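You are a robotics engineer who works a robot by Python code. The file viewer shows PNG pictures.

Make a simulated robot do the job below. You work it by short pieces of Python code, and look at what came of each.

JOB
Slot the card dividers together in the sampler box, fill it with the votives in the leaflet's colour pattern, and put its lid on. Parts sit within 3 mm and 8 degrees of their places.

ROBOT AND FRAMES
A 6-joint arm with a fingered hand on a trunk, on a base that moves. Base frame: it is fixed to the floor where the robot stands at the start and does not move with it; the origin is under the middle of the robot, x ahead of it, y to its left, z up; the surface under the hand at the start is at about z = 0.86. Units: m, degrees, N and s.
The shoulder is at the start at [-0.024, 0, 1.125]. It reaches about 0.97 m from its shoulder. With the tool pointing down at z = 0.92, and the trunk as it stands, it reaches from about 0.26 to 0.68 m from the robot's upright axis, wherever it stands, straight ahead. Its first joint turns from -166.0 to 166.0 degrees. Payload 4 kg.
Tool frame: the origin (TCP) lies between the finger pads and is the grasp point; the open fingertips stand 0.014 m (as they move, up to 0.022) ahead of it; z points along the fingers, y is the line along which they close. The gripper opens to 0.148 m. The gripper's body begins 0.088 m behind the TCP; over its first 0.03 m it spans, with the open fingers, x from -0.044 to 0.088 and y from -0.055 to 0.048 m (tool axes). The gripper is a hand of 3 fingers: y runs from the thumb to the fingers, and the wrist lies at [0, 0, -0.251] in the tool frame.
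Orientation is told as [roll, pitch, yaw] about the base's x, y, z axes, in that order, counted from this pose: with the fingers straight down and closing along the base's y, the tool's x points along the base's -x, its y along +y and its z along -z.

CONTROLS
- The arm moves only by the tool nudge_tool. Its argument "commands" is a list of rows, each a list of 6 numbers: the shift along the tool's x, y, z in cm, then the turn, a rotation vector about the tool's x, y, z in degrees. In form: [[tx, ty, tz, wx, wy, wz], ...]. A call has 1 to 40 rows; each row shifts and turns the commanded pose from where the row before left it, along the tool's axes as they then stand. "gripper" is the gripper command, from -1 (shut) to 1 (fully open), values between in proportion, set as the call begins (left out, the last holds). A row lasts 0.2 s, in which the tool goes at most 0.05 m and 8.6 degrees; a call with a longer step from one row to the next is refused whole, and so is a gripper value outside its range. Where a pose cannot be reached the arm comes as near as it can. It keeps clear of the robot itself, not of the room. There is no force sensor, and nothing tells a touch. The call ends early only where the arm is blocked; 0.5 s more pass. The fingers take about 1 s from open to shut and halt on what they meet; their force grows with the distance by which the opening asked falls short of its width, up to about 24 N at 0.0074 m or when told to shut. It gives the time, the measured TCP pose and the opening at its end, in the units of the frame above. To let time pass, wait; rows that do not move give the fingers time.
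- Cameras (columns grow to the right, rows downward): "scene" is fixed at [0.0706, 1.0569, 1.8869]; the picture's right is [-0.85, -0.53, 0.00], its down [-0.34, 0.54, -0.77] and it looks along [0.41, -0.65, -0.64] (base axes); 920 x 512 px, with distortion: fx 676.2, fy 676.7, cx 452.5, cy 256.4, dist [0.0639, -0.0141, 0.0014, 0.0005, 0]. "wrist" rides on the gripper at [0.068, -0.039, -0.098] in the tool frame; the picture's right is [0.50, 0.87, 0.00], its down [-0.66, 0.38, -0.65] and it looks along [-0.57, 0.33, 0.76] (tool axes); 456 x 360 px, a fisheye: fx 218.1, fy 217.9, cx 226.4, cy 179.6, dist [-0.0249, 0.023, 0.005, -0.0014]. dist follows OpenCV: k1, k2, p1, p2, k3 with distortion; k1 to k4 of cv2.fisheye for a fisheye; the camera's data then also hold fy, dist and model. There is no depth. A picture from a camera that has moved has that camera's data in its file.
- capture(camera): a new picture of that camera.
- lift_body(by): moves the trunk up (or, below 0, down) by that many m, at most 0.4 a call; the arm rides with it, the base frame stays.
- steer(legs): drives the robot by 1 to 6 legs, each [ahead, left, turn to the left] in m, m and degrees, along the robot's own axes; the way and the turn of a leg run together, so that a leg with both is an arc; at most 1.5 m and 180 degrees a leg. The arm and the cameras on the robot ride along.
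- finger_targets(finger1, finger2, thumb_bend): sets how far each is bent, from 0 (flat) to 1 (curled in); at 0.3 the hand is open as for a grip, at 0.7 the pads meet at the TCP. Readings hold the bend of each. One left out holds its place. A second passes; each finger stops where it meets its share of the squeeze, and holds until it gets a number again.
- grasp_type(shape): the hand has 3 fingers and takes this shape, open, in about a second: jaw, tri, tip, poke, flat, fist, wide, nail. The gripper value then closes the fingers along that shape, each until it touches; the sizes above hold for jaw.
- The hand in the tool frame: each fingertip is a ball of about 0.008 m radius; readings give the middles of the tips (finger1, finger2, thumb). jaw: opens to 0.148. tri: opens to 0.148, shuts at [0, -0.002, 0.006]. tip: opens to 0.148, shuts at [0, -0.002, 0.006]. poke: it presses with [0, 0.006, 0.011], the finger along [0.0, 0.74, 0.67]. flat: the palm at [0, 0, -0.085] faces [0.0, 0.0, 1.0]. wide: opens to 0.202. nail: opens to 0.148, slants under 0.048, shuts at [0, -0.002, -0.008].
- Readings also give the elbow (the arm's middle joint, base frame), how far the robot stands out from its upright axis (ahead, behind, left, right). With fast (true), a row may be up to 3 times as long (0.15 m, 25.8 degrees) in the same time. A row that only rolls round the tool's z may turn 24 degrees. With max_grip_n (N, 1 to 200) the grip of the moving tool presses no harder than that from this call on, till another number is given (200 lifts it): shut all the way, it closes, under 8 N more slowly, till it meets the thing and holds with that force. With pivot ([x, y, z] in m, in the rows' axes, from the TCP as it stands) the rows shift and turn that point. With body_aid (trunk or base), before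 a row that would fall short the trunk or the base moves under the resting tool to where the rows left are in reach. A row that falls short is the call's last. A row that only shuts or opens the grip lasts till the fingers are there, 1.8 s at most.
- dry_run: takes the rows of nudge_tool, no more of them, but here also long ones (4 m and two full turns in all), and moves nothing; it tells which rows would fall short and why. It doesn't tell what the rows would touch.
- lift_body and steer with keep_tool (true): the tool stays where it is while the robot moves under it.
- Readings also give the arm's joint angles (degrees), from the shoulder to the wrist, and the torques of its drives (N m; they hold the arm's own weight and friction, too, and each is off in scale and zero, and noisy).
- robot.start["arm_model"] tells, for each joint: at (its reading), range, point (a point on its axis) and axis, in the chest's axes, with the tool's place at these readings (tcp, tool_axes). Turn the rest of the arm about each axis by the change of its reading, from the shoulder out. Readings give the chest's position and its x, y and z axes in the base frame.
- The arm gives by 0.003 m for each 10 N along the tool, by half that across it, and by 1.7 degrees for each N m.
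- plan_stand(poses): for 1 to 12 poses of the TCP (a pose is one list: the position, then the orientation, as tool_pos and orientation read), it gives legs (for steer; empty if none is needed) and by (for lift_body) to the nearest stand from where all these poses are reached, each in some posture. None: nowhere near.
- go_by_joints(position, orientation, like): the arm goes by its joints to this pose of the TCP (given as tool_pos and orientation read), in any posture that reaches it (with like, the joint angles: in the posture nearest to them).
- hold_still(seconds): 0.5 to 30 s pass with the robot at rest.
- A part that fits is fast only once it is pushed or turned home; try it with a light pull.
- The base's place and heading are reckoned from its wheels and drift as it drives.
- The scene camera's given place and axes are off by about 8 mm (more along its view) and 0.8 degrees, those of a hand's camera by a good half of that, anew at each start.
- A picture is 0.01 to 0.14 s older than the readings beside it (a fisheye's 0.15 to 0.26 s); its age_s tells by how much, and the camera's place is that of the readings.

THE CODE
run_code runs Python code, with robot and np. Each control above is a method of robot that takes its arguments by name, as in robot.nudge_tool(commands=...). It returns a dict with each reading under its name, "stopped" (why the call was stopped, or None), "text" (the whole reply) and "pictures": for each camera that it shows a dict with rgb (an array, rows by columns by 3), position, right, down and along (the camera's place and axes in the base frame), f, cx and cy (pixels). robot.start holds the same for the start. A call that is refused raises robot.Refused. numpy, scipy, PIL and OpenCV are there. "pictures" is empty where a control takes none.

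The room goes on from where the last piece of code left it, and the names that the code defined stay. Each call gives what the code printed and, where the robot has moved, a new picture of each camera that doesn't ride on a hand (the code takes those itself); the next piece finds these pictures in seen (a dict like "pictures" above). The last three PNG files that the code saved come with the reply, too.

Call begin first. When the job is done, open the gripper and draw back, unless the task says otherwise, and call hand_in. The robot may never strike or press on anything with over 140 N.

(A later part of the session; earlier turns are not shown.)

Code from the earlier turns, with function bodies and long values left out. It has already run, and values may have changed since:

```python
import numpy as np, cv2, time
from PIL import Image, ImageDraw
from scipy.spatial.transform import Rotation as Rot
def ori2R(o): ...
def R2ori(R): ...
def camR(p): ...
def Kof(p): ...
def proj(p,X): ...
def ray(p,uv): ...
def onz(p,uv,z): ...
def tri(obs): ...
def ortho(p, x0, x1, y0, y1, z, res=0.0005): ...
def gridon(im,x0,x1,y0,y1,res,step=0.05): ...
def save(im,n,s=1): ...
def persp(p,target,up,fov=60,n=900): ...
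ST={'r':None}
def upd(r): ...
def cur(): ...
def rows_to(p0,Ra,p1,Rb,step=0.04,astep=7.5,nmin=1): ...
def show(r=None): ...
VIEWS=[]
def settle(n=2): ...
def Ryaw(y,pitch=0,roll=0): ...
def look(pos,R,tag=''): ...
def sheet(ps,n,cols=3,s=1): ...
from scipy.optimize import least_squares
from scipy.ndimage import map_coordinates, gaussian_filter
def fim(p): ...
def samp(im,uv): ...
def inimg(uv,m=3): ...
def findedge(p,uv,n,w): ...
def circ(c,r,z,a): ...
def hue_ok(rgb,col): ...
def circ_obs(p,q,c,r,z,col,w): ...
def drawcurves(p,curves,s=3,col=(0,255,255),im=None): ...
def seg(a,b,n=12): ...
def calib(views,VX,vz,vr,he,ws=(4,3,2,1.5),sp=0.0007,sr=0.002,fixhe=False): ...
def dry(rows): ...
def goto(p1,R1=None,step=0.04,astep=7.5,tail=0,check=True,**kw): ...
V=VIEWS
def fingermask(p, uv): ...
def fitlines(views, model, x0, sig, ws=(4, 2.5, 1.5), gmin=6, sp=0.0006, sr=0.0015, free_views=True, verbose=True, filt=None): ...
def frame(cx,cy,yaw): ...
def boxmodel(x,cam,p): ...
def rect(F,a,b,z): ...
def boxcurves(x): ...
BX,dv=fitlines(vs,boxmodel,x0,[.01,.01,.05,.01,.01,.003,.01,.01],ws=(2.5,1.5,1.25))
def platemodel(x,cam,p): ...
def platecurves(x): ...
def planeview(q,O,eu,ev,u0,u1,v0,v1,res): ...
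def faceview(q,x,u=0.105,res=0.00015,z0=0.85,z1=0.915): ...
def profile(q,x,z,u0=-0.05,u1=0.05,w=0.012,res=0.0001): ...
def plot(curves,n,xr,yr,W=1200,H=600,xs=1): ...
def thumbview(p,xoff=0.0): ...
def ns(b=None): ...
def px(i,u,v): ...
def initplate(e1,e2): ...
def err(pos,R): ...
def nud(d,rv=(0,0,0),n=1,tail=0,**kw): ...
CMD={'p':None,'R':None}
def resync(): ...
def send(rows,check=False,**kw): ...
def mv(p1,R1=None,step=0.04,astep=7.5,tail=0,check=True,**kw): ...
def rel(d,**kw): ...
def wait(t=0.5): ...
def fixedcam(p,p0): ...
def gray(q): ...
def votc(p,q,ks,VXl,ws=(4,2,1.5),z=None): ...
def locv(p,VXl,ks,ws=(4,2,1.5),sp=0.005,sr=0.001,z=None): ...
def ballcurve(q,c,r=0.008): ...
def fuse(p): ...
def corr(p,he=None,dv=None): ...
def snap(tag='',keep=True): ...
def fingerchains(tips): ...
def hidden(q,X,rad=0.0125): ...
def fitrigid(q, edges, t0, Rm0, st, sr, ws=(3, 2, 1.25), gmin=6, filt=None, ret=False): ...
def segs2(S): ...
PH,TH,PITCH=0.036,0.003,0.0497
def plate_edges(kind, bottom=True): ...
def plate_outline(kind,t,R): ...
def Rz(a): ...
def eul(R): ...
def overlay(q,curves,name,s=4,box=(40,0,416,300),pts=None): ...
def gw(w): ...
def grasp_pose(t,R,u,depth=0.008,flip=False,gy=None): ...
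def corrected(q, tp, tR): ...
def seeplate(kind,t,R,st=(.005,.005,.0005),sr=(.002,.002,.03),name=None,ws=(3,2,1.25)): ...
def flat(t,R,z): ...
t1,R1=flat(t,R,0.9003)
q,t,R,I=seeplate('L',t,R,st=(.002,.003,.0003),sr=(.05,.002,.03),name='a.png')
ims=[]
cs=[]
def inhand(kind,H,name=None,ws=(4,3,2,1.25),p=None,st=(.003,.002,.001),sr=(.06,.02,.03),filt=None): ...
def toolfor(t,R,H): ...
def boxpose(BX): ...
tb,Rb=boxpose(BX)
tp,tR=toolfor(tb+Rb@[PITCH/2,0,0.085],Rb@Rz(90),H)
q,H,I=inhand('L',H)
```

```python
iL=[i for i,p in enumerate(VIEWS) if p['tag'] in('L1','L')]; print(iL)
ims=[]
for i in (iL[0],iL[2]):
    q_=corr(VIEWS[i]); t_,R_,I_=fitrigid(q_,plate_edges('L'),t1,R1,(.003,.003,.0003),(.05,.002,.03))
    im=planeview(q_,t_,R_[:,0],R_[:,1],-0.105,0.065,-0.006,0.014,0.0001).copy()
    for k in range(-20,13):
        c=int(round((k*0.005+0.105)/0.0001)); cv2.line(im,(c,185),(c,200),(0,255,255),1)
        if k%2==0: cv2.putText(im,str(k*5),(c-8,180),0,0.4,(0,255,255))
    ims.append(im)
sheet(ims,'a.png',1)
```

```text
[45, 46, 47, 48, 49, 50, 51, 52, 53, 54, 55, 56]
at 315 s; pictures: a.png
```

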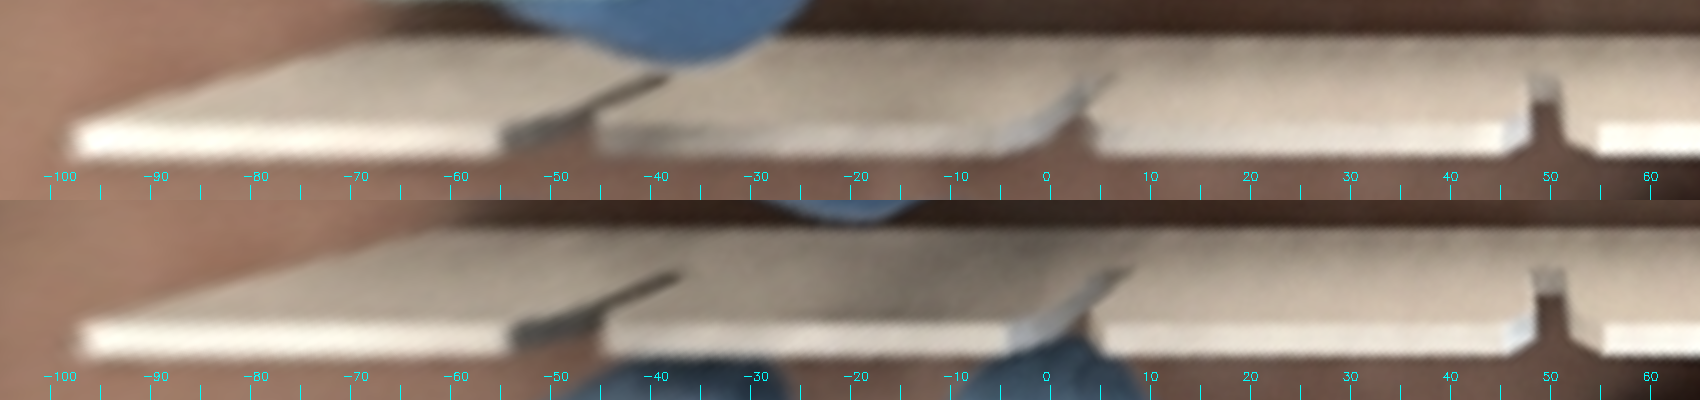

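```python
PITCH=0.050; HL={'L':0.0976,'S':0.0726}
def plate_edges(kind,bottom=True):
    hl=HL[kind]; h=TH/2
    def ed(c):
        s=1 if c[1]>0 else -1; S=[]
        cuts=[-hl,-PITCH,0,PITCH,hl] if kind=='L' else [-hl,-PITCH/2,PITCH/2,hl]
        for a,b in zip(cuts[:-1],cuts[1:]):
            S.append(((a+.007,-s*h,0),(b-.007,-s*h,0),10))
            if abs(c[1])>0.02 and bottom: S.append(((a+.007,s*h,-PH),(b-.007,s*h,-PH),10))
        for k in (1,-1):
            if abs(c[1])>0.02:
                v=s*h if k*c[0]<hl else -s*h; S.append(((k*hl,v,-PH+.005),(k*hl,v,-.004),10))
            if k*c[0]<hl: S.append(((k*hl,-.0005,0),(k*hl,.0005,0),3))
        if kind=='L':
            for sl in (-PITCH,0,PITCH):
                for k in (1,-1):
                    if abs(c[0]-sl)<0.025: S.append(((sl+k*.0018,-s*h,-.008),(sl+k*.0018,-s*h,-.014),5))
                    elif abs(c[0]-sl)>0.07: S.append(((sl+k*.005,-.0006,0),(sl+k*.005,.0006,0),3))
        return segs2(S)
    return ed
H_=(np.array([0.024,-0.003,-0.0025]),Rot.from_euler('xyz',[178,0,0],degrees=True).as_matrix())
for i in iL[5:]:
    _,H_,_=inhand('L',H_,p=VIEWS[i],st=(.003,.002,.0007),ws=(4,2,1.25,1.0))
H=H_
for k in range(2): wait(2); q,H,I=inhand('L',H,st=(.003,.002,.0007),ws=(2,1.25,1.0))
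overlay(q,plate_outline('L',q['tp']+q['tR']@H[0],q['tR']@H[1]),'a.png',s=3,pts=I['e'])
```

```text
held [ 0.4324 -0.1201  0.8999] [-0.4   0.06 78.55] 94 0.09 | in tool [23.89 -3.46 -2.62] [179.53  -0.3    0.2 ] sd [0.17 0.17 0.43 0.2  0.37 0.13] w 0.0023
held [ 0.4326 -0.1201  0.8998] [-3.39  0.13 78.55] 87 0.07 | in tool [23.91 -3.32 -2.67] [176.54  -0.38   0.2 ] sd [0.18 0.19 0.44 0.21 0.39 0.13] w 0.0023
held [ 0.433  -0.1204  0.9002] [-2.87 -0.12 79.38] 78 0.09 | in tool [23.75 -2.88 -2.91] [177.06  -0.12  -0.63] sd [0.18 0.18 0.47 0.22 0.43 0.13] w 0.0023
held [ 0.4333 -0.121   0.9049] [-2.68 -0.47 79.2 ] 78 0.07 | in tool [23.7  -2.82 -2.93] [177.24   0.22  -0.52] sd [0.17 0.18 0.45 0.22 0.39 0.13] w 0.0023
held [ 0.4331 -0.1211  0.9348] [-2.7   0.16 78.97] 77 0.07 | in tool [23.68 -3.06 -3.17] [176.86   0.03  -0.3 ] sd [0.18 0.17 0.43 0.22 0.43 0.15] w 0.0023
held [ 0.4335 -0.1211  0.9347] [-2.67 -0.11 78.71] 79 0.11 | in tool [23.7  -2.67 -3.1 ] [176.89   0.3   -0.04] sd [0.19 0.19 0.46 0.23 0.49 0.15] w 0.0023
held [0.6163 0.3318 1.0077] [-2.05  2.17 90.06] 73 0.09 | in tool [24.23 -3.44 -3.29] [175.18  -2.19  -0.38] sd [0.21 0.16 0.43 0.21 0.41 0.13] w 0.0023
held [0.6164 0.3319 1.0076] [-2.02  2.38 90.  ] 73 0.1 | in tool [24.28 -3.39 -3.17] [175.21  -2.4   -0.31] sd [0.23 0.16 0.45 0.21 0.4  0.12] w 0.0023
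held [0.6163 0.3319 1.0073] [-1.92  2.74 90.31] 74 0.07 | in tool [24.33 -3.43 -2.9 ] [175.3   -2.77  -0.61] sd [0.22 0.15 0.44 0.21 0.4  0.12] w 0.0016
at 320 s; pictures: scene, a.png
```

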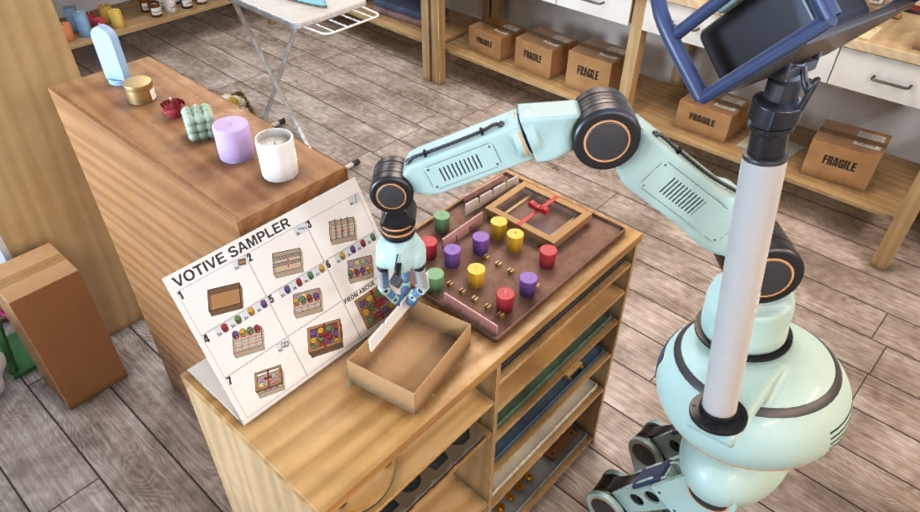

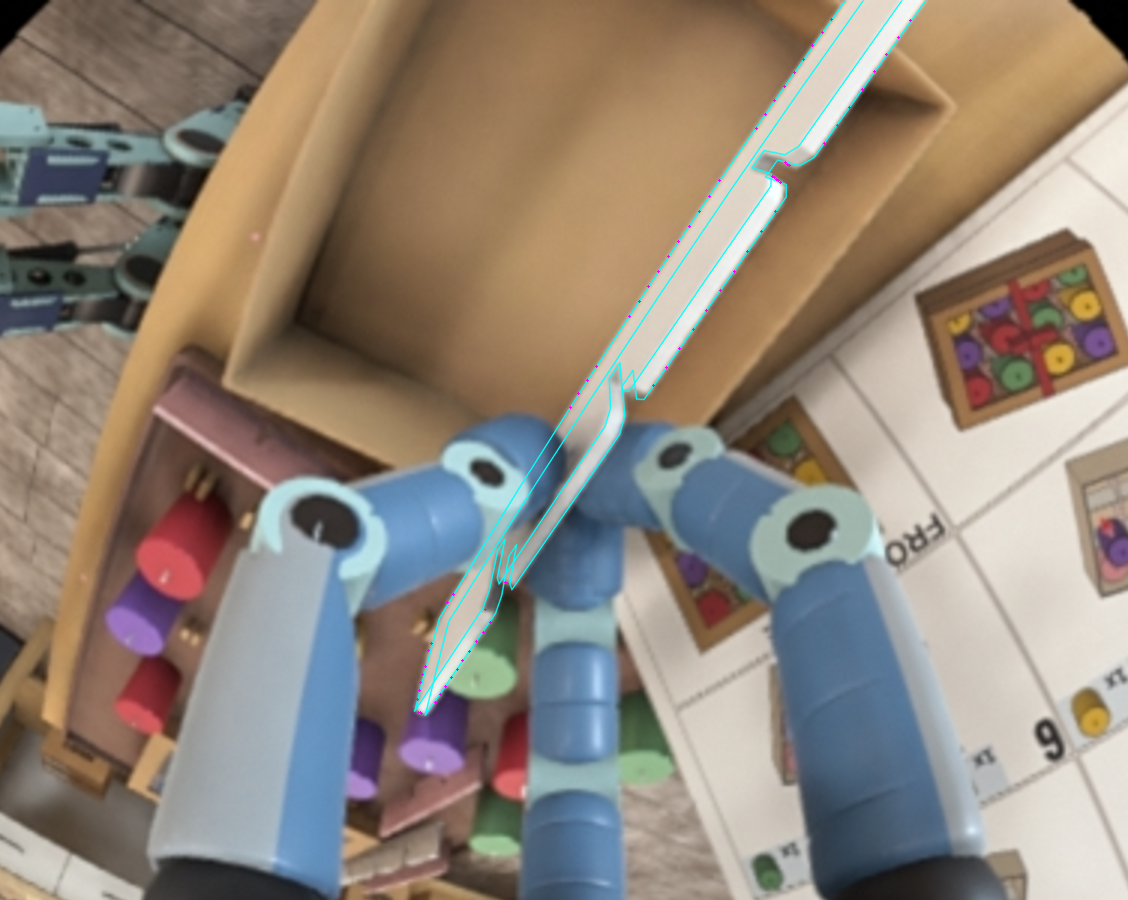

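```python
vs=[V[i] for i in (15,16,17,19,20,21,22)]
BX,dv=fitlines(vs,boxmodel,BX,[.01,.01,.05,.01,.01,.003,.01,.01],ws=(1.5,1.25)); print(BX,np.degrees(BX[2]))
lib7=r'''
BA,BB,BT,BZ=0.0757,0.1004,0.002,0.921
def box_edges(c):
    S=[]; a,b,t=BA,BB,BT
    for s in (1,-1):
        if s*c[0]<a-0.004: S.append(((s*a,-b+.008,0),(s*a,b-.008,0),36))
        if s*c[0]>a-0.002: S.append(((s*(a-t),-b+.008,0),(s*(a-t),b-.008,0),36))
        if s*c[1]<b-0.004: S.append(((-a+.008,s*b,0),(a-.008,s*b,0),28))
        if s*c[1]>b-0.002: S.append(((-a+.008,s*(b-t),0),(a-.008,s*(b-t),0),28))
    return segs2(S)
def box_outline(t,R):
    F=lambda u,v,z: t+R@np.array([u,v,z]); return [rect(F,BA,BB,0),rect(F,BA-BT,BB-BT,0)]
def polyfilt(curves,grow=3):
    def filt(q,X,e,n):
        m=np.zeros((360,456),np.uint8)
        for C in curves: cv2.fillPoly(m,[np.round(proj(q,C)).astype(np.int32)],1)
        m=cv2.dilate(m,np.ones((2*grow+1,2*grow+1),np.uint8)); i=np.clip(np.round(e).astype(int),0,[455,359]); return m[i[:,1],i[:,0]]==0
    return filt
def seebox(q,tb,Rb,occl=None,ws=(4,2,1.25),st=(.003,.003,.0006),sr=(.001,.001,.006),verbose=True):
    t,R,I=fitrigid(q,box_edges,np.array([tb[0],tb[1],BZ]),Rz(eul(Rb)[2]),st,sr,ws=ws,gmin=5,filt=polyfilt(occl) if occl else None)
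    if verbose: print('box',t,eul(R).round(2),I['n'],round(I['mad'],2),'sd',I['sd'])
    return t,R,I
'''
open('lib7.py','w').write(lib7); exec(lib7)
send([[0]*6]*3,gripper=-1,max_grip_n=12)
def both(kind,name=None,ws=(3,2,1.25,1.0)):
    global q,H,tb,Rb,relp
    q,H,I=inhand(kind,H,st=(.003,.002,.0007),ws=ws); t,R=q['tp']+q['tR']@H[0],q['tR']@H[1]; po=plate_outline(kind,t,R)
    tb,Rb,J=seebox(q,tb,Rb,po); relp=(Rb.T@(t-tb),Rb.T@R)
    print('   plate in box',(relp[0]*1000).round(2),eul(relp[1]).round(2))
    if name: overlay(q,po+box_outline(tb,Rb),name,s=3,pts=np.vstack([I['e'],J['e']]),box=(0,0,456,310))
tb,Rb=boxpose(BX)
both('L'); wait(2); both('L','a.png')
```

```text
n [105, 77, 86, 52, 75, 77, 53] rms 0.5
[ 0.5919  0.3353 -0.0077  0.0758  0.1001  0.0019  0.9216  0.8584] -0.43906865143445506
held [0.6171 0.332  1.0073] [-1.26  3.09 89.5 ] 76 0.08 | in tool [24.47 -2.61 -2.86] [175.96  -3.09   0.22] sd [0.27 0.19 0.55 0.23 0.45 0.13] w 0.0013
box [0.5936 0.3352 0.9214] [ 0.   -0.   -0.88] 61 0.12 sd [0.11 0.38 0.27 0.06 0.06 0.13]
   plate in box [23.59 -2.84 85.82] [-1.26  3.09 90.38]
held [0.6173 0.3322 1.0069] [-1.17  3.36 89.41] 76 0.06 | in tool [24.61 -2.46 -2.49] [176.06  -3.35   0.32] sd [0.25 0.17 0.46 0.21 0.42 0.13] w 0.0013
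box [0.5936 0.3351 0.9213] [-0.   -0.   -0.98] 61 0.14 sd [0.12 0.3  0.24 0.06 0.06 0.12]
   plate in box [23.72 -2.47 85.59] [-1.17  3.36 90.39]
at 324 s; pictures: scene, a.png
```

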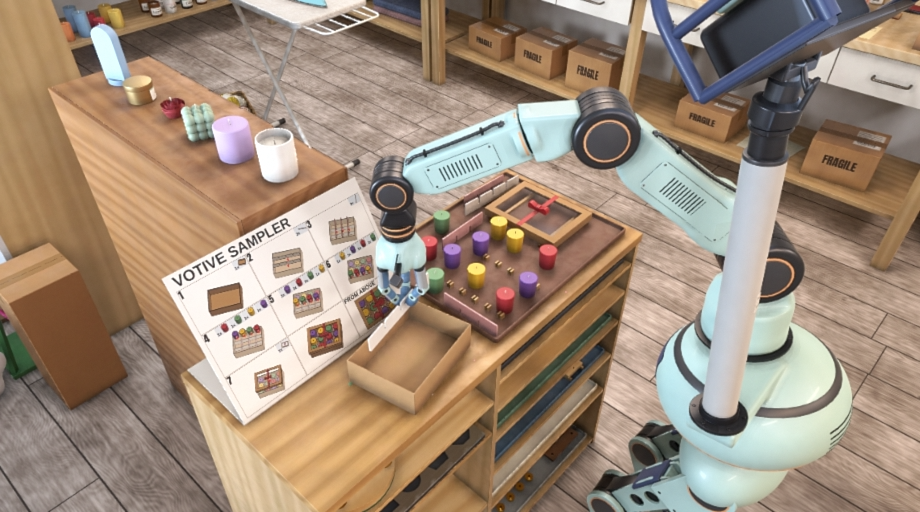

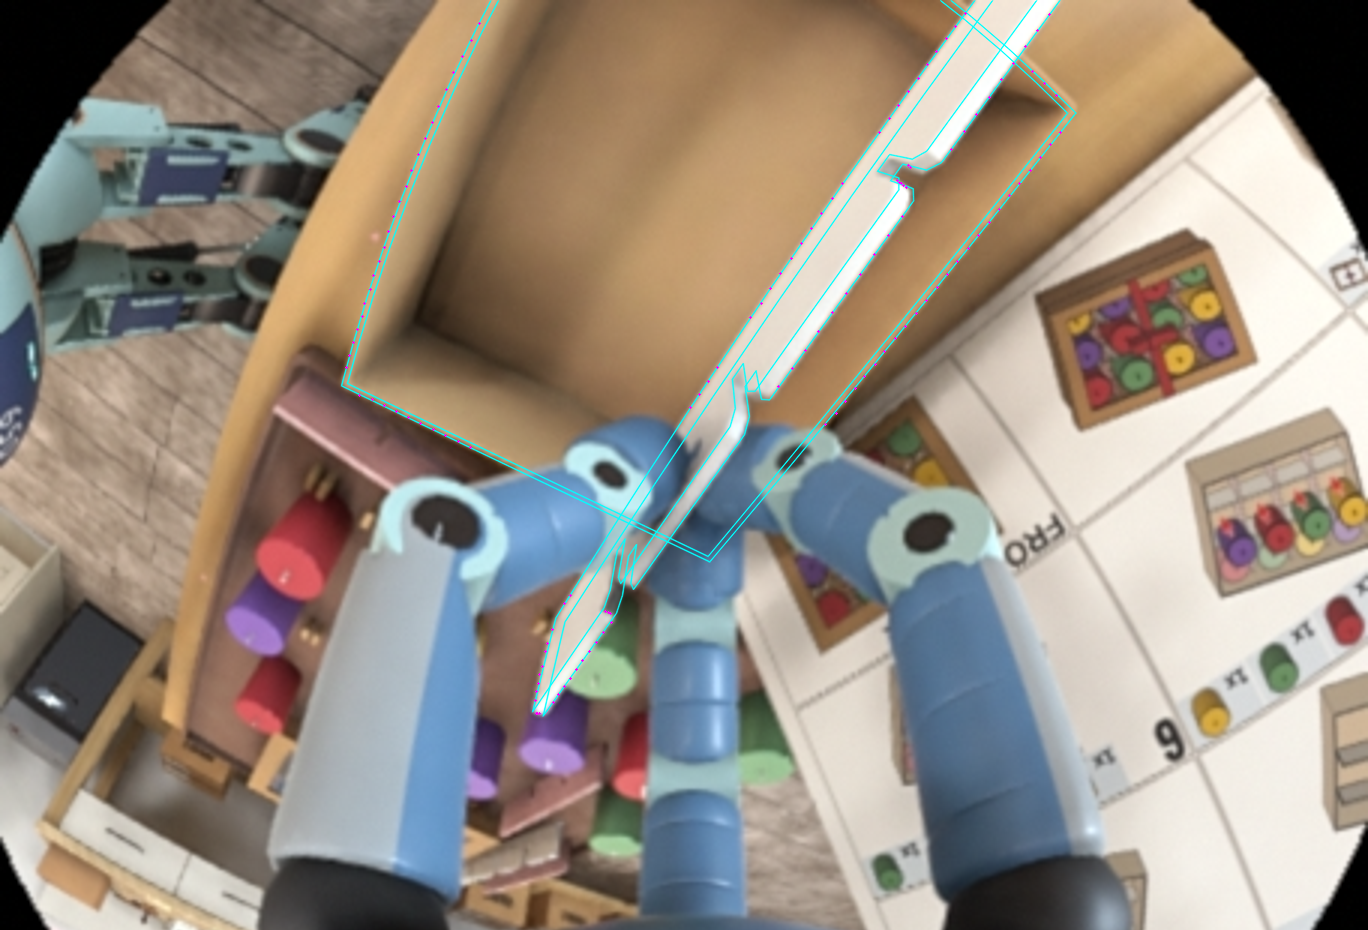

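```python
def placeto(pb,yaw,step=0.01,gain=1.0,rot=True,astep=4,pitch=0):
    # bring the held plate to pb (box frame) with the given yaw in the box frame
    Rp=Rb@Rz(yaw)@Rot.from_euler('y',pitch,degrees=True).as_matrix()
    if rot:
        tp,tR=toolfor(tb+Rb@np.array(pb),Rp,H); cp,cR=corrected(q,tp,tR)
    else:
        d=tb+Rb@np.array(pb)-(q['tp']+q['tR']@H[0]); d[:2]*=gain; cp,cR=CMD['p']+d,CMD['R']
    return mv(cp,cR,step=step,astep=astep)
placeto([0.025,0,0.055],102,step=0.015); both('L')
placeto([0.025,0,0.043],102,rot=False,step=0.004); both('L','a.png')
```

```text
held [0.6182 0.3372 0.9757] [  0.27   0.25 100.7 ] 75 0.08 | in tool [24.48 -2.3  -2.19] [176.12  -3.49   0.37] sd [0.26 0.17 0.47 0.22 0.43 0.14] w 0.0013
box [0.5933 0.3355 0.921 ] [-0.    0.   -0.99] 58 0.14 sd [0.12 0.18 0.18 0.06 0.06 0.1 ]
   plate in box [24.89  2.13 54.76] [  0.27   0.25 101.69]
held [0.6191 0.3338 0.9636] [  0.21   0.41 100.63] 76 0.08 | in tool [24.51 -2.22 -2.02] [176.15  -3.61   0.41] sd [0.25 0.17 0.45 0.22 0.43 0.14] w 0.0013
box [0.5949 0.3342 0.9198] [-0.    0.01 -0.29] 55 0.18 sd [0.13 0.19 0.18 0.06 0.06 0.11]
   plate in box [24.26 -0.3  43.77] [  0.21   0.41 100.92]
at 327 s; pictures: scene, a.png
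```

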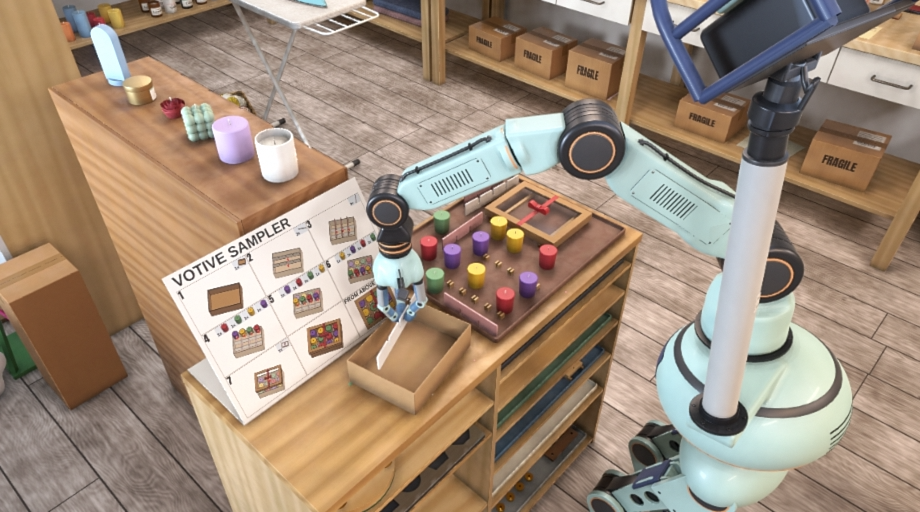

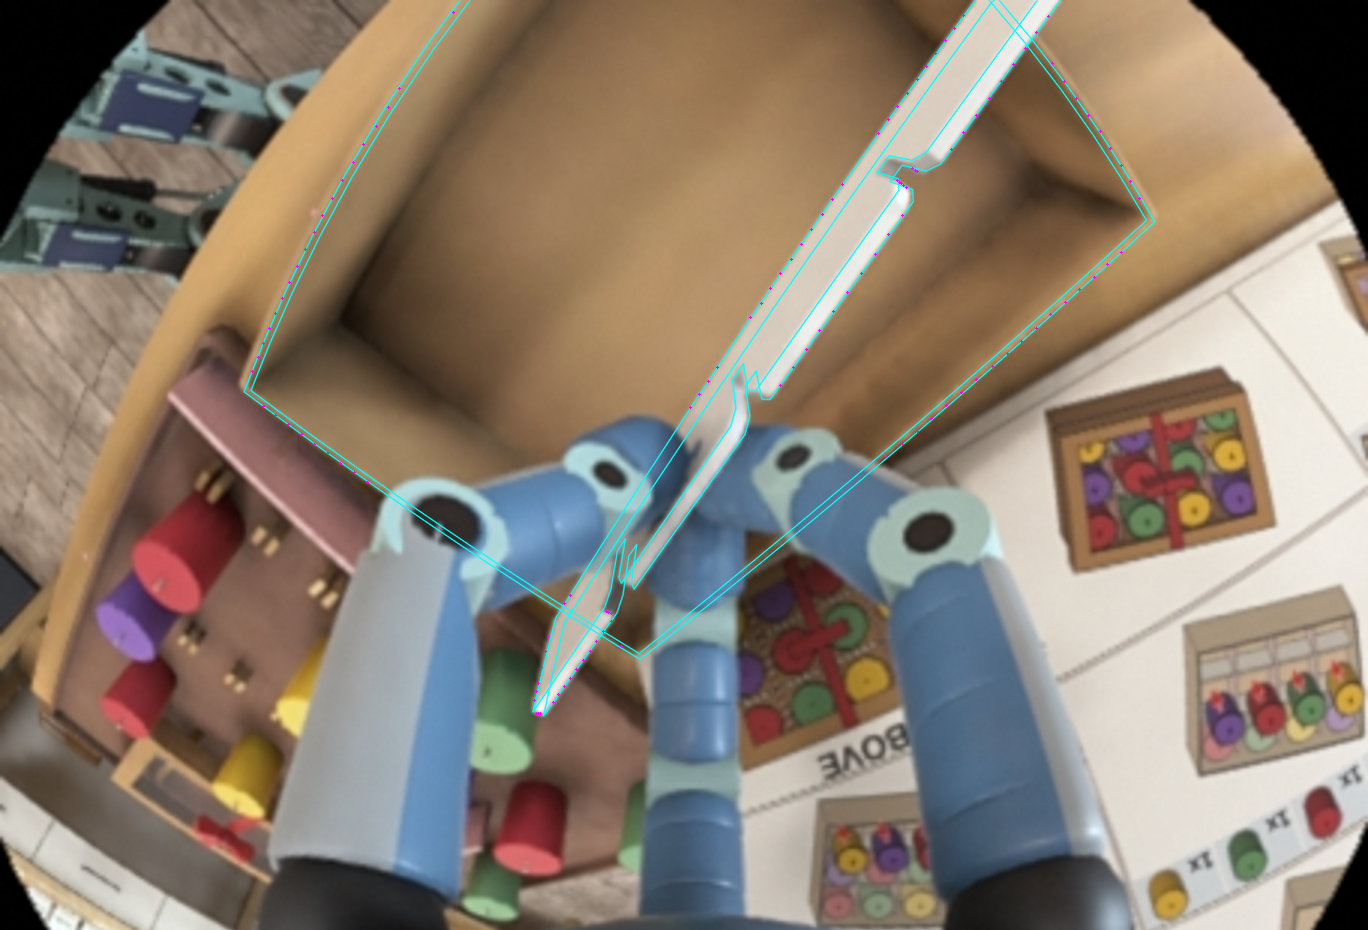

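```python
def strips(q,tb,Rb,name=None):
    ims=[]
    for (O,eu,ev,hl) in (([-BA,0,0],[0,1,0],[-1,0,0],BB),([BA,0,0],[0,1,0],[1,0,0],BB),([0,-BB,0],[1,0,0],[0,-1,0],BA),([0,BB,0],[1,0,0],[0,1,0],BA)):
        im=planeview(q,tb+Rb@O,Rb@eu,Rb@ev,-0.105,0.105,-0.008,0.006,0.0001)[:140,:2100].copy()
        im=cv2.resize(im,(700,140),interpolation=cv2.INTER_AREA); im=np.clip((im.astype(float)-60)*1.6,0,255).astype(np.uint8)
        for r in (60,80): im[r,::8]=(0,255,255)
        im[-2:]=0; ims.append(im)
    im=np.vstack(ims)
    if name: save(im,name)
    return im
ims=[]
for p in VIEWS[-3:]:
    ims.append(strips(corr(p),np.array([0.5937,0.335,0.921]),Rz(-0.6)))
ims.append(strips(corr(V[16]),np.array([BX[0],BX[1],0.921]),Rz(-0.44)))
sheet(ims,'a.png',2)
```

```text
at 327 s; pictures: a.png
```

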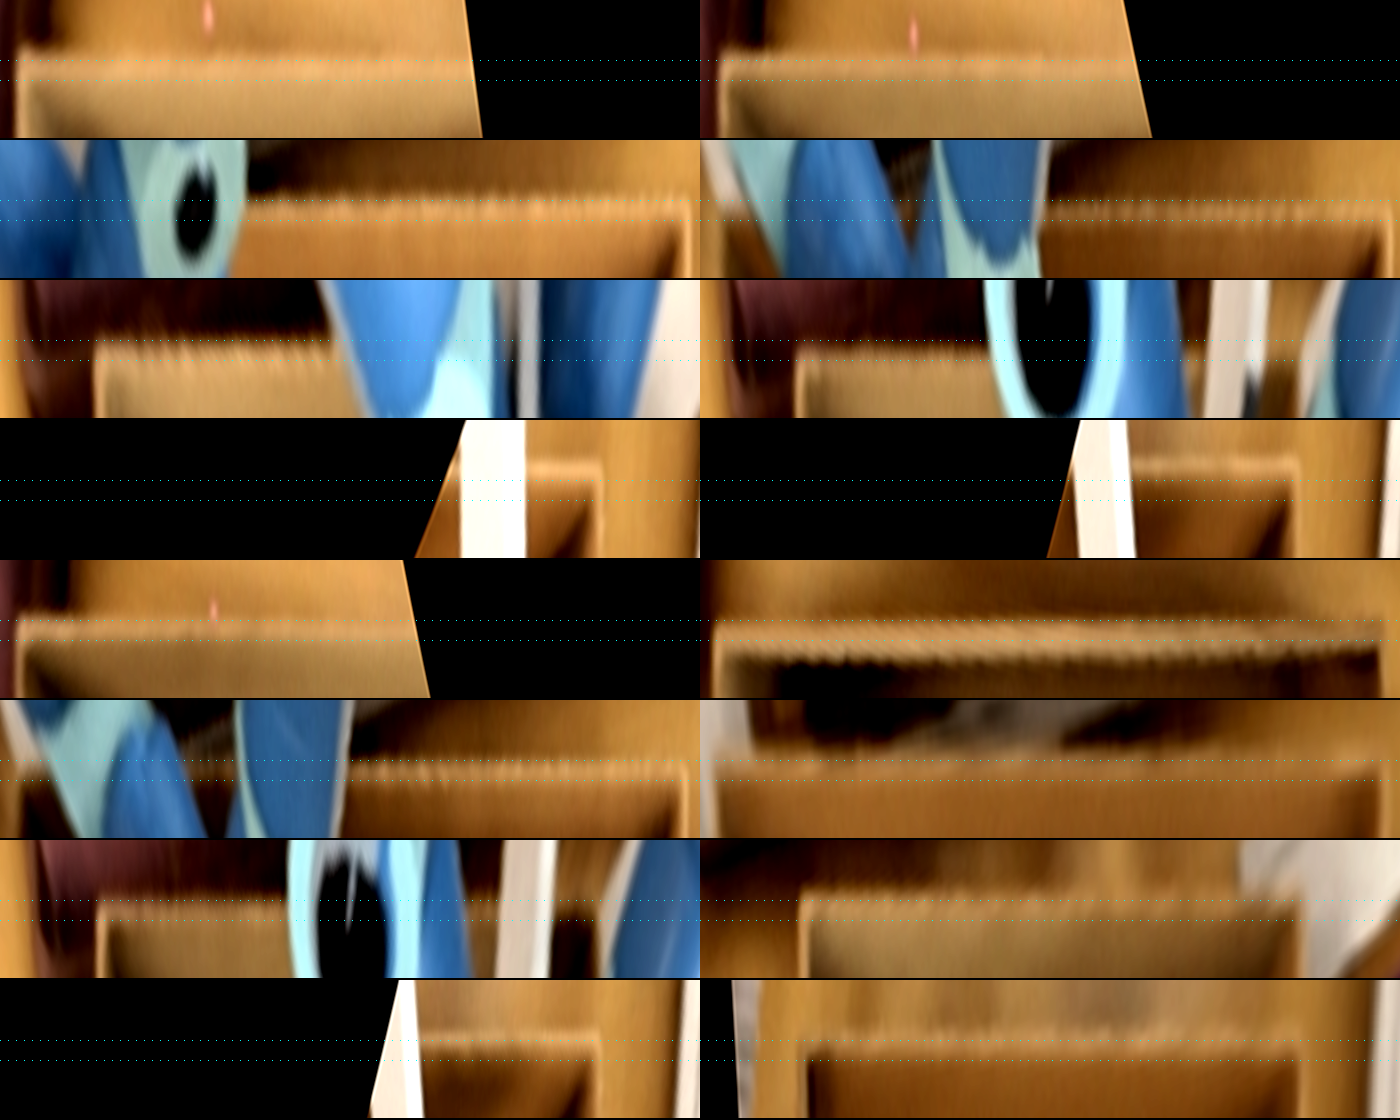

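```python
lib8=r'''
def findedge_s(p,uv,n,w,sgn):
    im=fim(p); t=np.arange(-w,w+1e-6,0.25); P=uv[:,None,:]+t[None,:,None]*n[:,None,:]
    D=samp(im,P+0.6*n[:,None,:])-samp(im,P-0.6*n[:,None,:])
    g=np.where(sgn[:,None]==0,np.linalg.norm(D,axis=-1),sgn[:,None]*D.sum(-1)/np.sqrt(3))
    g=gaussian_filter(g,(0,1.5)); k=g.argmax(1); ok=(k>0)&(k<len(t)-1); k=np.clip(k,1,len(t)-2); i=np.arange(len(uv))
    a,b,c=g[i,k-1],g[i,k],g[i,k+1]; off=t[k]+0.25*0.5*(a-c)/np.minimum(a-2*b+c,-1e-6)
    return uv+off[:,None]*n, np.where(ok,b,0)
def fitrigid(q,edges,t0,Rm0,st,sr,ws=(3,2,1.25),gmin=6,filt=None):
    x=np.zeros(6); sg=np.r_[st,sr]
    pose=lambda x:(t0+Rm0@x[:3],Rm0@Rot.from_rotvec(x[3:]).as_matrix())
    for w in ws:
        t,R=pose(x); E=edges(R.T@(q['position']-t)); P,T=E[:2]; X=P@R.T+t
        uv=proj(q,X); tt=proj(q,X+T@R.T*1e-4)-uv; tt/=np.linalg.norm(tt,axis=1)[:,None]; n=np.c_[tt[:,1],-tt[:,0]]
        sgn=np.sign(np.round(((proj(q,X+E[2]@R.T*1e-4)-uv)*n).sum(1),9)) if len(E)>2 else np.zeros(len(P))
        e,g=findedge_s(q,uv,n,w,sgn); ok=inimg(e)&(g>gmin)&~hidden(q,X)
        if filt is not None: ok&=filt(q,X,e,n)
        def f(x):
            t,R=pose(x); d=((proj(q,P[ok]@R.T+t)-e[ok])*n[ok]).sum(1); return np.r_[np.sign(d)*np.sqrt(np.log1p((d/0.4)**2))*0.6,x/sg]
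        S=least_squares(f,x,x_scale=0.001); x=S.x
    t,R=pose(x); sd=np.sqrt(np.diag(np.linalg.inv(S.jac.T@S.jac)))
    d=((proj(q,P[ok]@R.T+t)-e[ok])*n[ok]).sum(1)
    return t,R,dict(n=int(ok.sum()),mad=float(np.median(np.abs(d))) if ok.any() else 9,sd=np.r_[sd[:3]*1000,np.degrees(sd[3:])].round(2),e=e[ok],P=P[ok],d=d,nn=n[ok])
def segs3(S):
    P,T=segs2([s[:3] for s in S]); return P,T,np.vstack([np.tile(np.array(s[3],float),(s[2],1)) for s in S])
def box_edges(c):
    S=[]; a,b,t=BA,BB,BT
    for s in (1,-1):
        if s*c[0]<a-0.004 or s*c[0]>a+0.02: S.append(((s*a,-b+.008,0),(s*a,b-.008,0),36,(-s,0,0)))
        if abs(s*c[0]-a+0.008)>0.008: S.append(((s*(a-t),-b+.008,0),(s*(a-t),b-.008,0),36,(s,0,0)))
        if s*c[1]<b-0.004 or s*c[1]>b+0.02: S.append(((-a+.008,s*b,0),(a-.008,s*b,0),28,(0,-s,0)))
        if abs(s*c[1]-b+0.008)>0.008: S.append(((-a+.008,s*(b-t),0),(a-.008,s*(b-t),0),28,(0,s,0)))
    return segs3(S)
'''
open('lib8.py','w').write(lib8); exec(lib8)
BA,BB,BT=0.0762,0.1012,0.0024
def boxres(q,t,R,I):
    X=onz(q,I['e'],t[2]); L=(X-t)@R; P=I['P']; out=[]
    for ax,h in ((0,BA),(1,BB)):
        for v in (-h,-h+BT,h-BT,h):
            m=np.abs(P[:,ax]-v)<1e-6
            out.append('%.2f(%d)'%(np.median(L[m,ax])*1000,m.sum()) if m.sum()>3 else '-')
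    return ' '.join(out)
for i in (15,16,17,19,20,21,22):
    q_=corr(V[i]); t,R,I=seebox(q_,BX[:2],Rz(-0.44),ws=(3,2,1.25)); print('    ',boxres(q_,t,R,I))
for p in VIEWS[-4:]:
    q_=corr(p); po=plate_outline('L',q_['tp']+q_['tR']@H[0],q_['tR']@H[1]); t,R,I=seebox(q_,[0.5937,0.335],Rz(-0.6),po); print('    ',boxres(q_,t,R,I))
```

```text
box [0.5917 0.3357 0.9205] [-0.01  0.   -0.42] 157 0.17 sd [0.19 0.22 0.39 0.06 0.06 0.14]
     -77.62(26) -73.56(36) 71.94(8) 76.42(29) - -98.70(28) 98.51(28) -
box [0.5926 0.3354 0.9212] [ 0.01  0.01 -0.4 ] 176 0.21 sd [0.11 0.12 0.16 0.06 0.06 0.09]
     -76.18(33) - 72.38(17) 76.27(34) -101.34(23) -98.48(16) 98.56(28) 101.57(25)
box [0.5928 0.3356 0.9211] [ 0.   -0.   -0.29] 125 0.17 sd [0.13 0.16 0.25 0.05 0.06 0.11]
     -76.21(30) - 72.79(19) 76.46(29) -101.14(19) - 98.80(28) -
box [0.5919 0.3356 0.9206] [-0.   -0.01 -0.53] 150 0.29 sd [0.1  0.14 0.17 0.06 0.06 0.11]
     -76.20(26) - 73.39(36) 76.83(28) -101.29(12) -98.68(14) 98.52(28) 102.05(5)
box [0.5916 0.3344 0.9212] [-0.03  0.01 -0.33] 146 0.17 sd [0.11 0.11 0.17 0.05 0.06 0.09]
     -76.14(34) -72.88(5) 72.91(19) 76.14(31) -101.55(28) -96.88(4) - 101.26(25)
box [0.5922 0.3347 0.9207] [-0.   -0.   -0.46] 164 0.3 sd [0.11 0.12 0.19 0.05 0.06 0.09]
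     -76.28(28) -73.06(14) 73.28(31) 76.52(32) -101.29(28) - 98.80(28) -
box [0.5914 0.334  0.9209] [-0.01 -0.02 -0.41] 164 0.17 sd [0.1  0.11 0.15 0.06 0.05 0.08]
     -75.75(25) -73.80(11) 73.77(36) - -101.43(28) -98.00(14) 98.77(28) 101.43(22)
box [0.5937 0.336  0.9205] [-0.01  0.   -0.49] 111 0.3 sd [0.1  0.25 0.2  0.06 0.06 0.11]
     -76.34(23) -73.45(20) 73.31(24) 76.29(24) -101.60(11) - - -
box [0.5937 0.336  0.9206] [-0.    0.   -0.49] 111 0.28 sd [0.1  0.25 0.2  0.06 0.06 0.11]
     -76.31(24) -73.36(21) 73.34(23) 76.28(24) -101.55(11) - - -
box [0.5934 0.3367 0.9207] [-0.01  0.   -0.49] 110 0.17 sd [0.09 0.16 0.15 0.06 0.06 0.09]
     -76.29(22) -73.68(21) 73.66(19) 76.23(18) -101.43(10) - 98.79(9) 101.22(9)
box [0.5936 0.3357 0.9205] [-0.01  0.   -0.54] 104 0.18 sd [0.09 0.17 0.14 0.06 0.06 0.08]
     -76.27(18) -73.68(21) 73.63(18) 76.24(17) -101.56(9) -98.20(6) 98.96(9) 101.11(6)
at 327 s; pictures: none, as the robot has not moved
```

```python
BA,BB,BT,BZ=0.07628,0.10133,0.00266,0.9207
tb,Rb=np.array([0.5936,0.3357,BZ]),Rz(-0.5)
both('L')
placeto([0.025,0,0.038],102,rot=False,step=0.003); both('L')
assert abs(relp[0][1])<0.0013
placeto([0.025,0,0.018],102,rot=False,step=0.004,gain=0.7); both('L','a.png')
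```

```text
held [0.6191 0.3338 0.9636] [  0.23   0.5  100.6 ] 76 0.08 | in tool [24.54 -2.2  -1.95] [176.16  -3.69   0.45] sd [0.26 0.17 0.45 0.22 0.43 0.14] w 0.0013
box [0.5936 0.3357 0.9205] [-0.    0.   -0.59] 106 0.17 sd [0.09 0.17 0.13 0.06 0.06 0.08]
   plate in box [25.58 -1.58 43.03] [  0.22   0.49 101.19]
held [0.6191 0.3364 0.9591] [  0.33   0.58 100.65] 77 0.09 | in tool [24.5  -2.14 -1.81] [176.19  -3.83   0.51] sd [0.25 0.17 0.45 0.22 0.44 0.14] w 0.0013
box [0.5929 0.3367 0.9217] [-0.    0.   -0.55] 109 0.17 sd [0.09 0.17 0.13 0.06 0.06 0.08]
   plate in box [26.13 -0.09 37.36] [  0.33   0.58 101.2 ]
held [0.6175 0.3369 0.9381] [  0.43   0.79 100.43] 78 0.12 | in tool [24.57 -2.06 -1.65] [176.27  -4.05   0.61] sd [0.25 0.17 0.44 0.22 0.44 0.13] w 0.0013
box [0.593  0.3365 0.9207] [ 0.   -0.01 -0.55] 118 0.16 sd [0.09 0.15 0.1  0.05 0.06 0.07]
   plate in box [24.57  0.69 17.34] [  0.44   0.79 100.98]
at 331 s; pictures: scene, a.png
```

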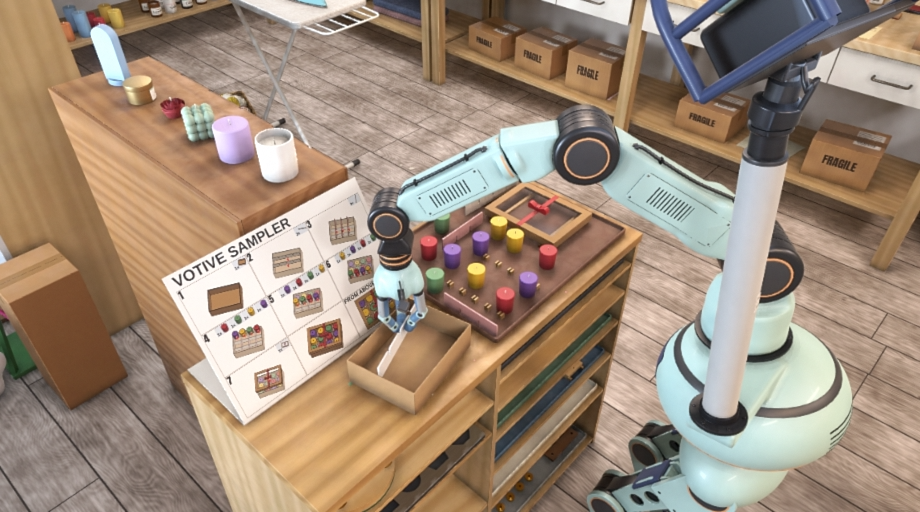

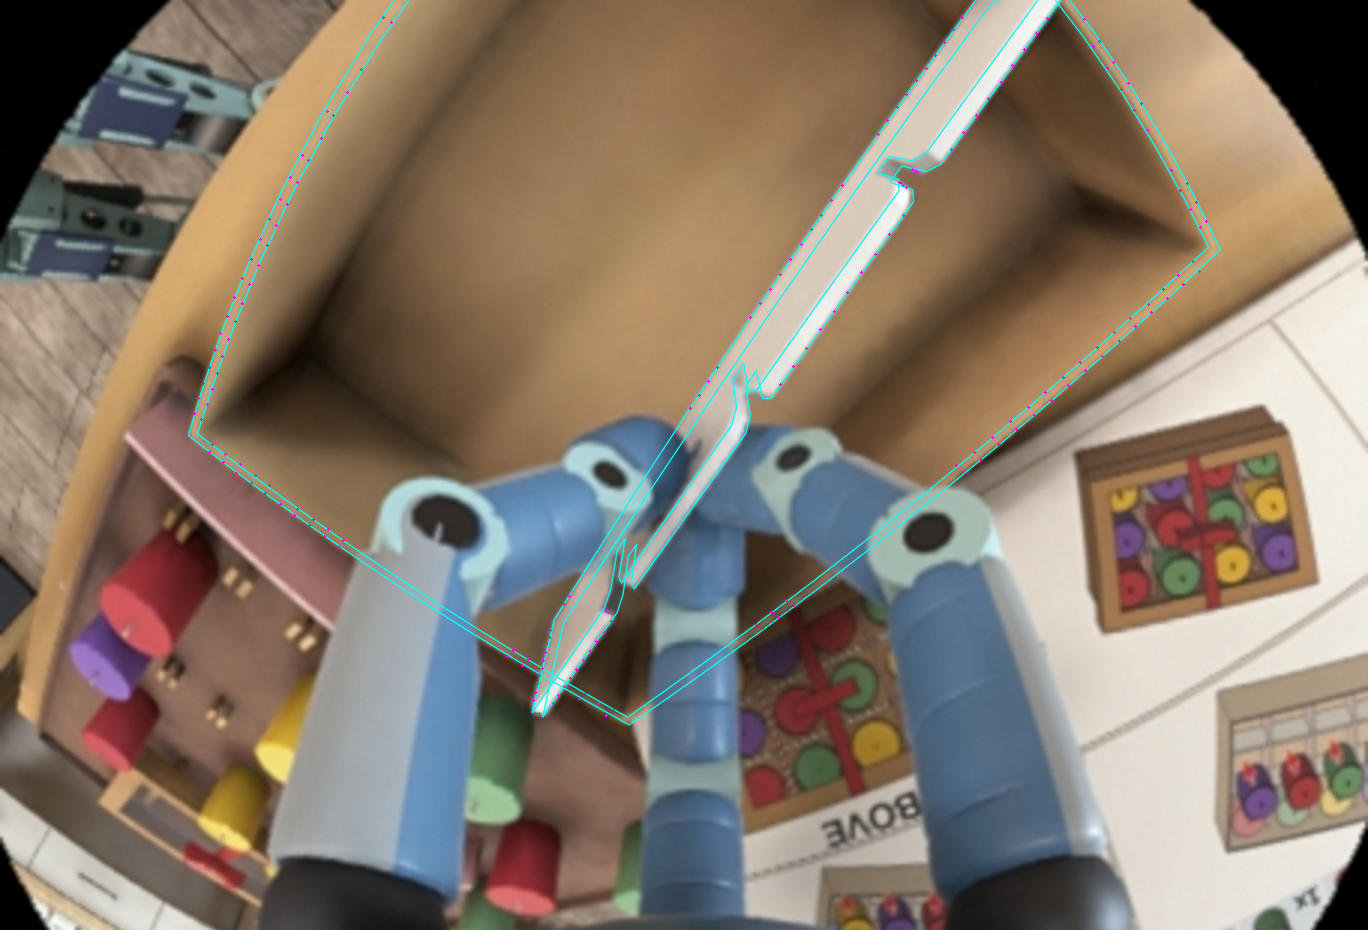

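```python
placeto([0.025,0,0.002],95.5,step=0.004,astep=2,pitch=-0.2); both('L')
placeto([0.025,0,-0.010],90,step=0.003,astep=1.5,pitch=-0.2); both('L')
placeto([0.025,0,-0.018],90,step=0.002,rot=False,gain=0.7); both('L','a.png'); show()
```

```text
held [0.6189 0.3362 0.9236] [ 0.01 -0.25 95.47] 77 0.1 | in tool [24.62 -2.   -1.6 ] [176.29  -4.11   0.65] sd [0.27 0.17 0.44 0.22 0.47 0.14] w 0.0013
box [0.5937 0.336  0.9209] [-0.   -0.   -0.52] 109 0.15 sd [0.09 0.17 0.09 0.05 0.06 0.07]
   plate in box [25.17  0.41  2.71] [ 0.01 -0.26 95.99]
held [0.6184 0.3353 0.9109] [-0.07  0.75 89.31] 74 0.08 | in tool [24.73 -2.   -1.46] [176.28  -5.     0.71] sd [0.28 0.17 0.45 0.21 0.51 0.14] w 0.0013
box [0.5934 0.3355 0.9215] [-0.02 -0.01 -0.55] 99 0.16 sd [0.09 0.31 0.1  0.05 0.06 0.08]
   plate in box [ 24.97   0.05 -10.61] [-0.06  0.73 89.86]
held [0.618  0.3341 0.9028] [-0.05  1.12 89.05] 75 0.06 | in tool [24.72 -1.81 -1.18] [176.25  -5.4    1.02] sd [0.28 0.17 0.44 0.21 0.5  0.14] w 0.0013
box [0.5926 0.3342 0.9211] [-0.02 -0.01 -0.65] 100 0.19 sd [0.1  0.33 0.09 0.05 0.06 0.08]
   plate in box [ 25.4    0.22 -18.3 ] [-0.04  1.1  89.7 ]
t 335.8 pos [0.62, 0.3094, 0.899] ori [-3.6, 4.3, -90.3] w 0.0013 bend [0.71, 0.7, 0.7] q [-37.4, 46.4, 0.0, 74.1, 1.2, 54.8, 25.6]
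at 336 s; pictures: scene, a.png
```

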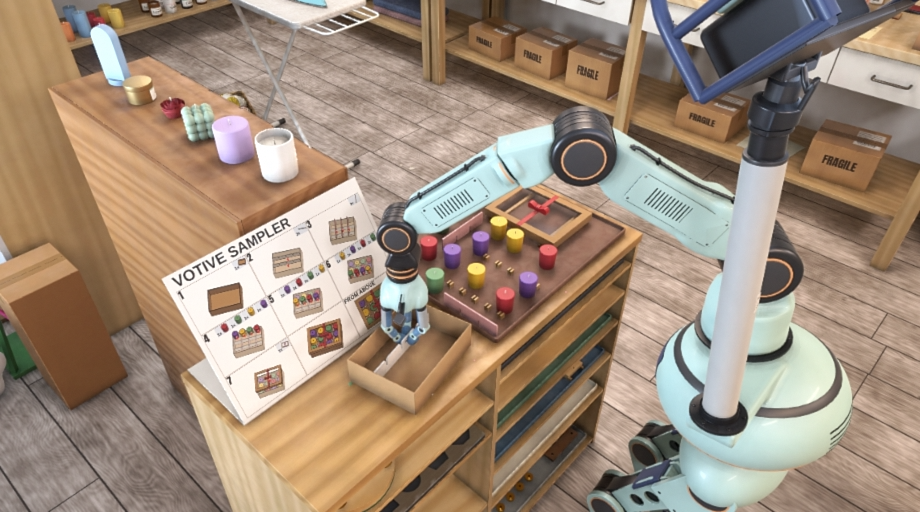

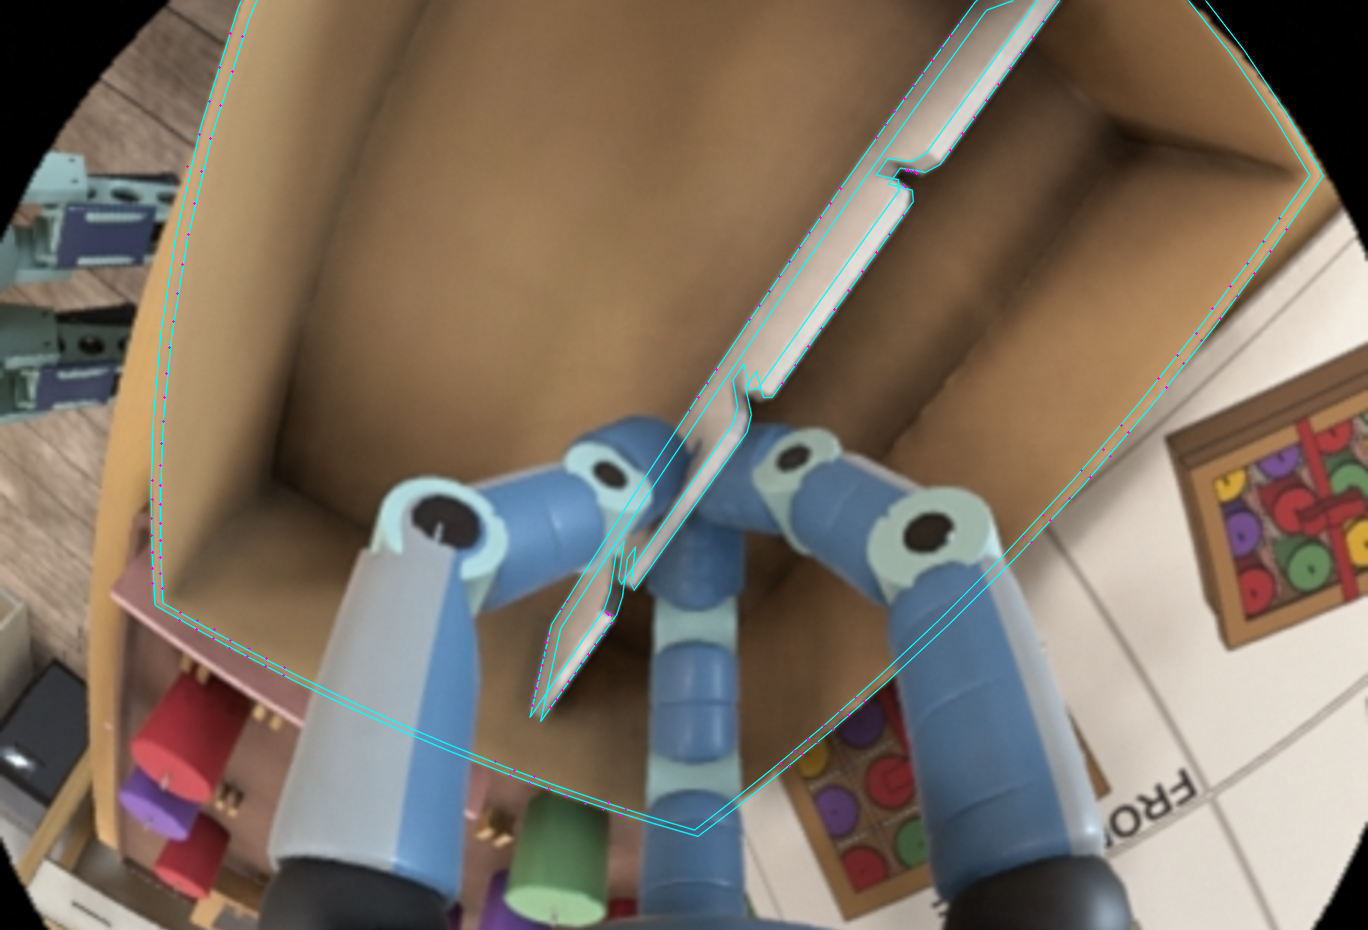

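```python
for k in range(4):
    rel([0,0,-0.002],check=False); both('L'); print('   tool z',q['tp'][2].round(4),'cmd',CMD['p'][2].round(4),ST['r']['joint torques'])
    if k>=1 and abs(eul(relp[1])[1])<0.35: break
```

```text
held [0.6189 0.3344 0.9005] [ 0.06  1.16 89.09] 75 0.06 | in tool [24.67 -1.76 -0.99] [176.35  -5.44   0.92] sd [0.27 0.16 0.42 0.21 0.49 0.13] w 0.0013
box [0.5935 0.3344 0.9206] [-0.   -0.01 -0.67] 99 0.22 sd [0.1  0.32 0.09 0.05 0.06 0.09]
   plate in box [ 25.43   0.37 -20.06] [ 0.06  1.16 89.76]
   tool z 0.8976 cmd 0.8981 [-1.74, -23.02, -0.88, -6.03, 0.05, 0.02, 0.18]
held [0.6183 0.3343 0.8988] [ 0.01  1.4  89.1 ] 73 0.07 | in tool [24.73 -1.74 -0.85] [176.3   -5.68   0.96] sd [0.29 0.16 0.43 0.21 0.5  0.13] w 0.0013
box [0.5937 0.3342 0.9209] [-0.01 -0.01 -0.71] 94 0.16 sd [0.1  0.33 0.09 0.05 0.06 0.08]
   plate in box [ 24.64   0.43 -22.17] [ 0.02  1.4  89.8 ]
   tool z 0.896 cmd 0.8961 [-1.7, -22.7, -0.8, -6.54, -0.09, 0.06, 0.14]
held [0.6181 0.3342 0.8967] [ 0.11  1.54 89.08] 73 0.05 | in tool [24.8  -1.68 -0.84] [176.4   -5.81   0.98] sd [0.29 0.16 0.42 0.21 0.49 0.13] w 0.0013
box [0.5934 0.334  0.9202] [-0.01 -0.01 -0.69] 97 0.19 sd [0.1  0.33 0.09 0.05 0.06 0.09]
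   plate in box [ 24.74   0.48 -23.54] [ 0.12  1.53 89.77]
   tool z 0.8939 cmd 0.8941 [-1.92, -21.52, -1.63, -5.55, -0.01, 0.01, 0.1]
held [0.6184 0.3345 0.8966] [ 0.74  1.48 89.08] 75 0.06 | in tool [24.68 -1.61 -1.14] [176.98  -5.8    0.99] sd [0.27 0.16 0.41 0.21 0.48 0.13] w 0.0013
box [0.5933 0.3344 0.9202] [-0.01 -0.   -0.68] 101 0.19 sd [0.1  0.34 0.09 0.05 0.06 0.09]
   plate in box [ 25.14   0.48 -23.58] [ 0.74  1.48 89.76]
   tool z 0.8935 cmd 0.8921 [-1.41, -19.82, -1.22, -5.48, 0.06, -0.22, 0.12]
at 340 s; pictures: scene
```

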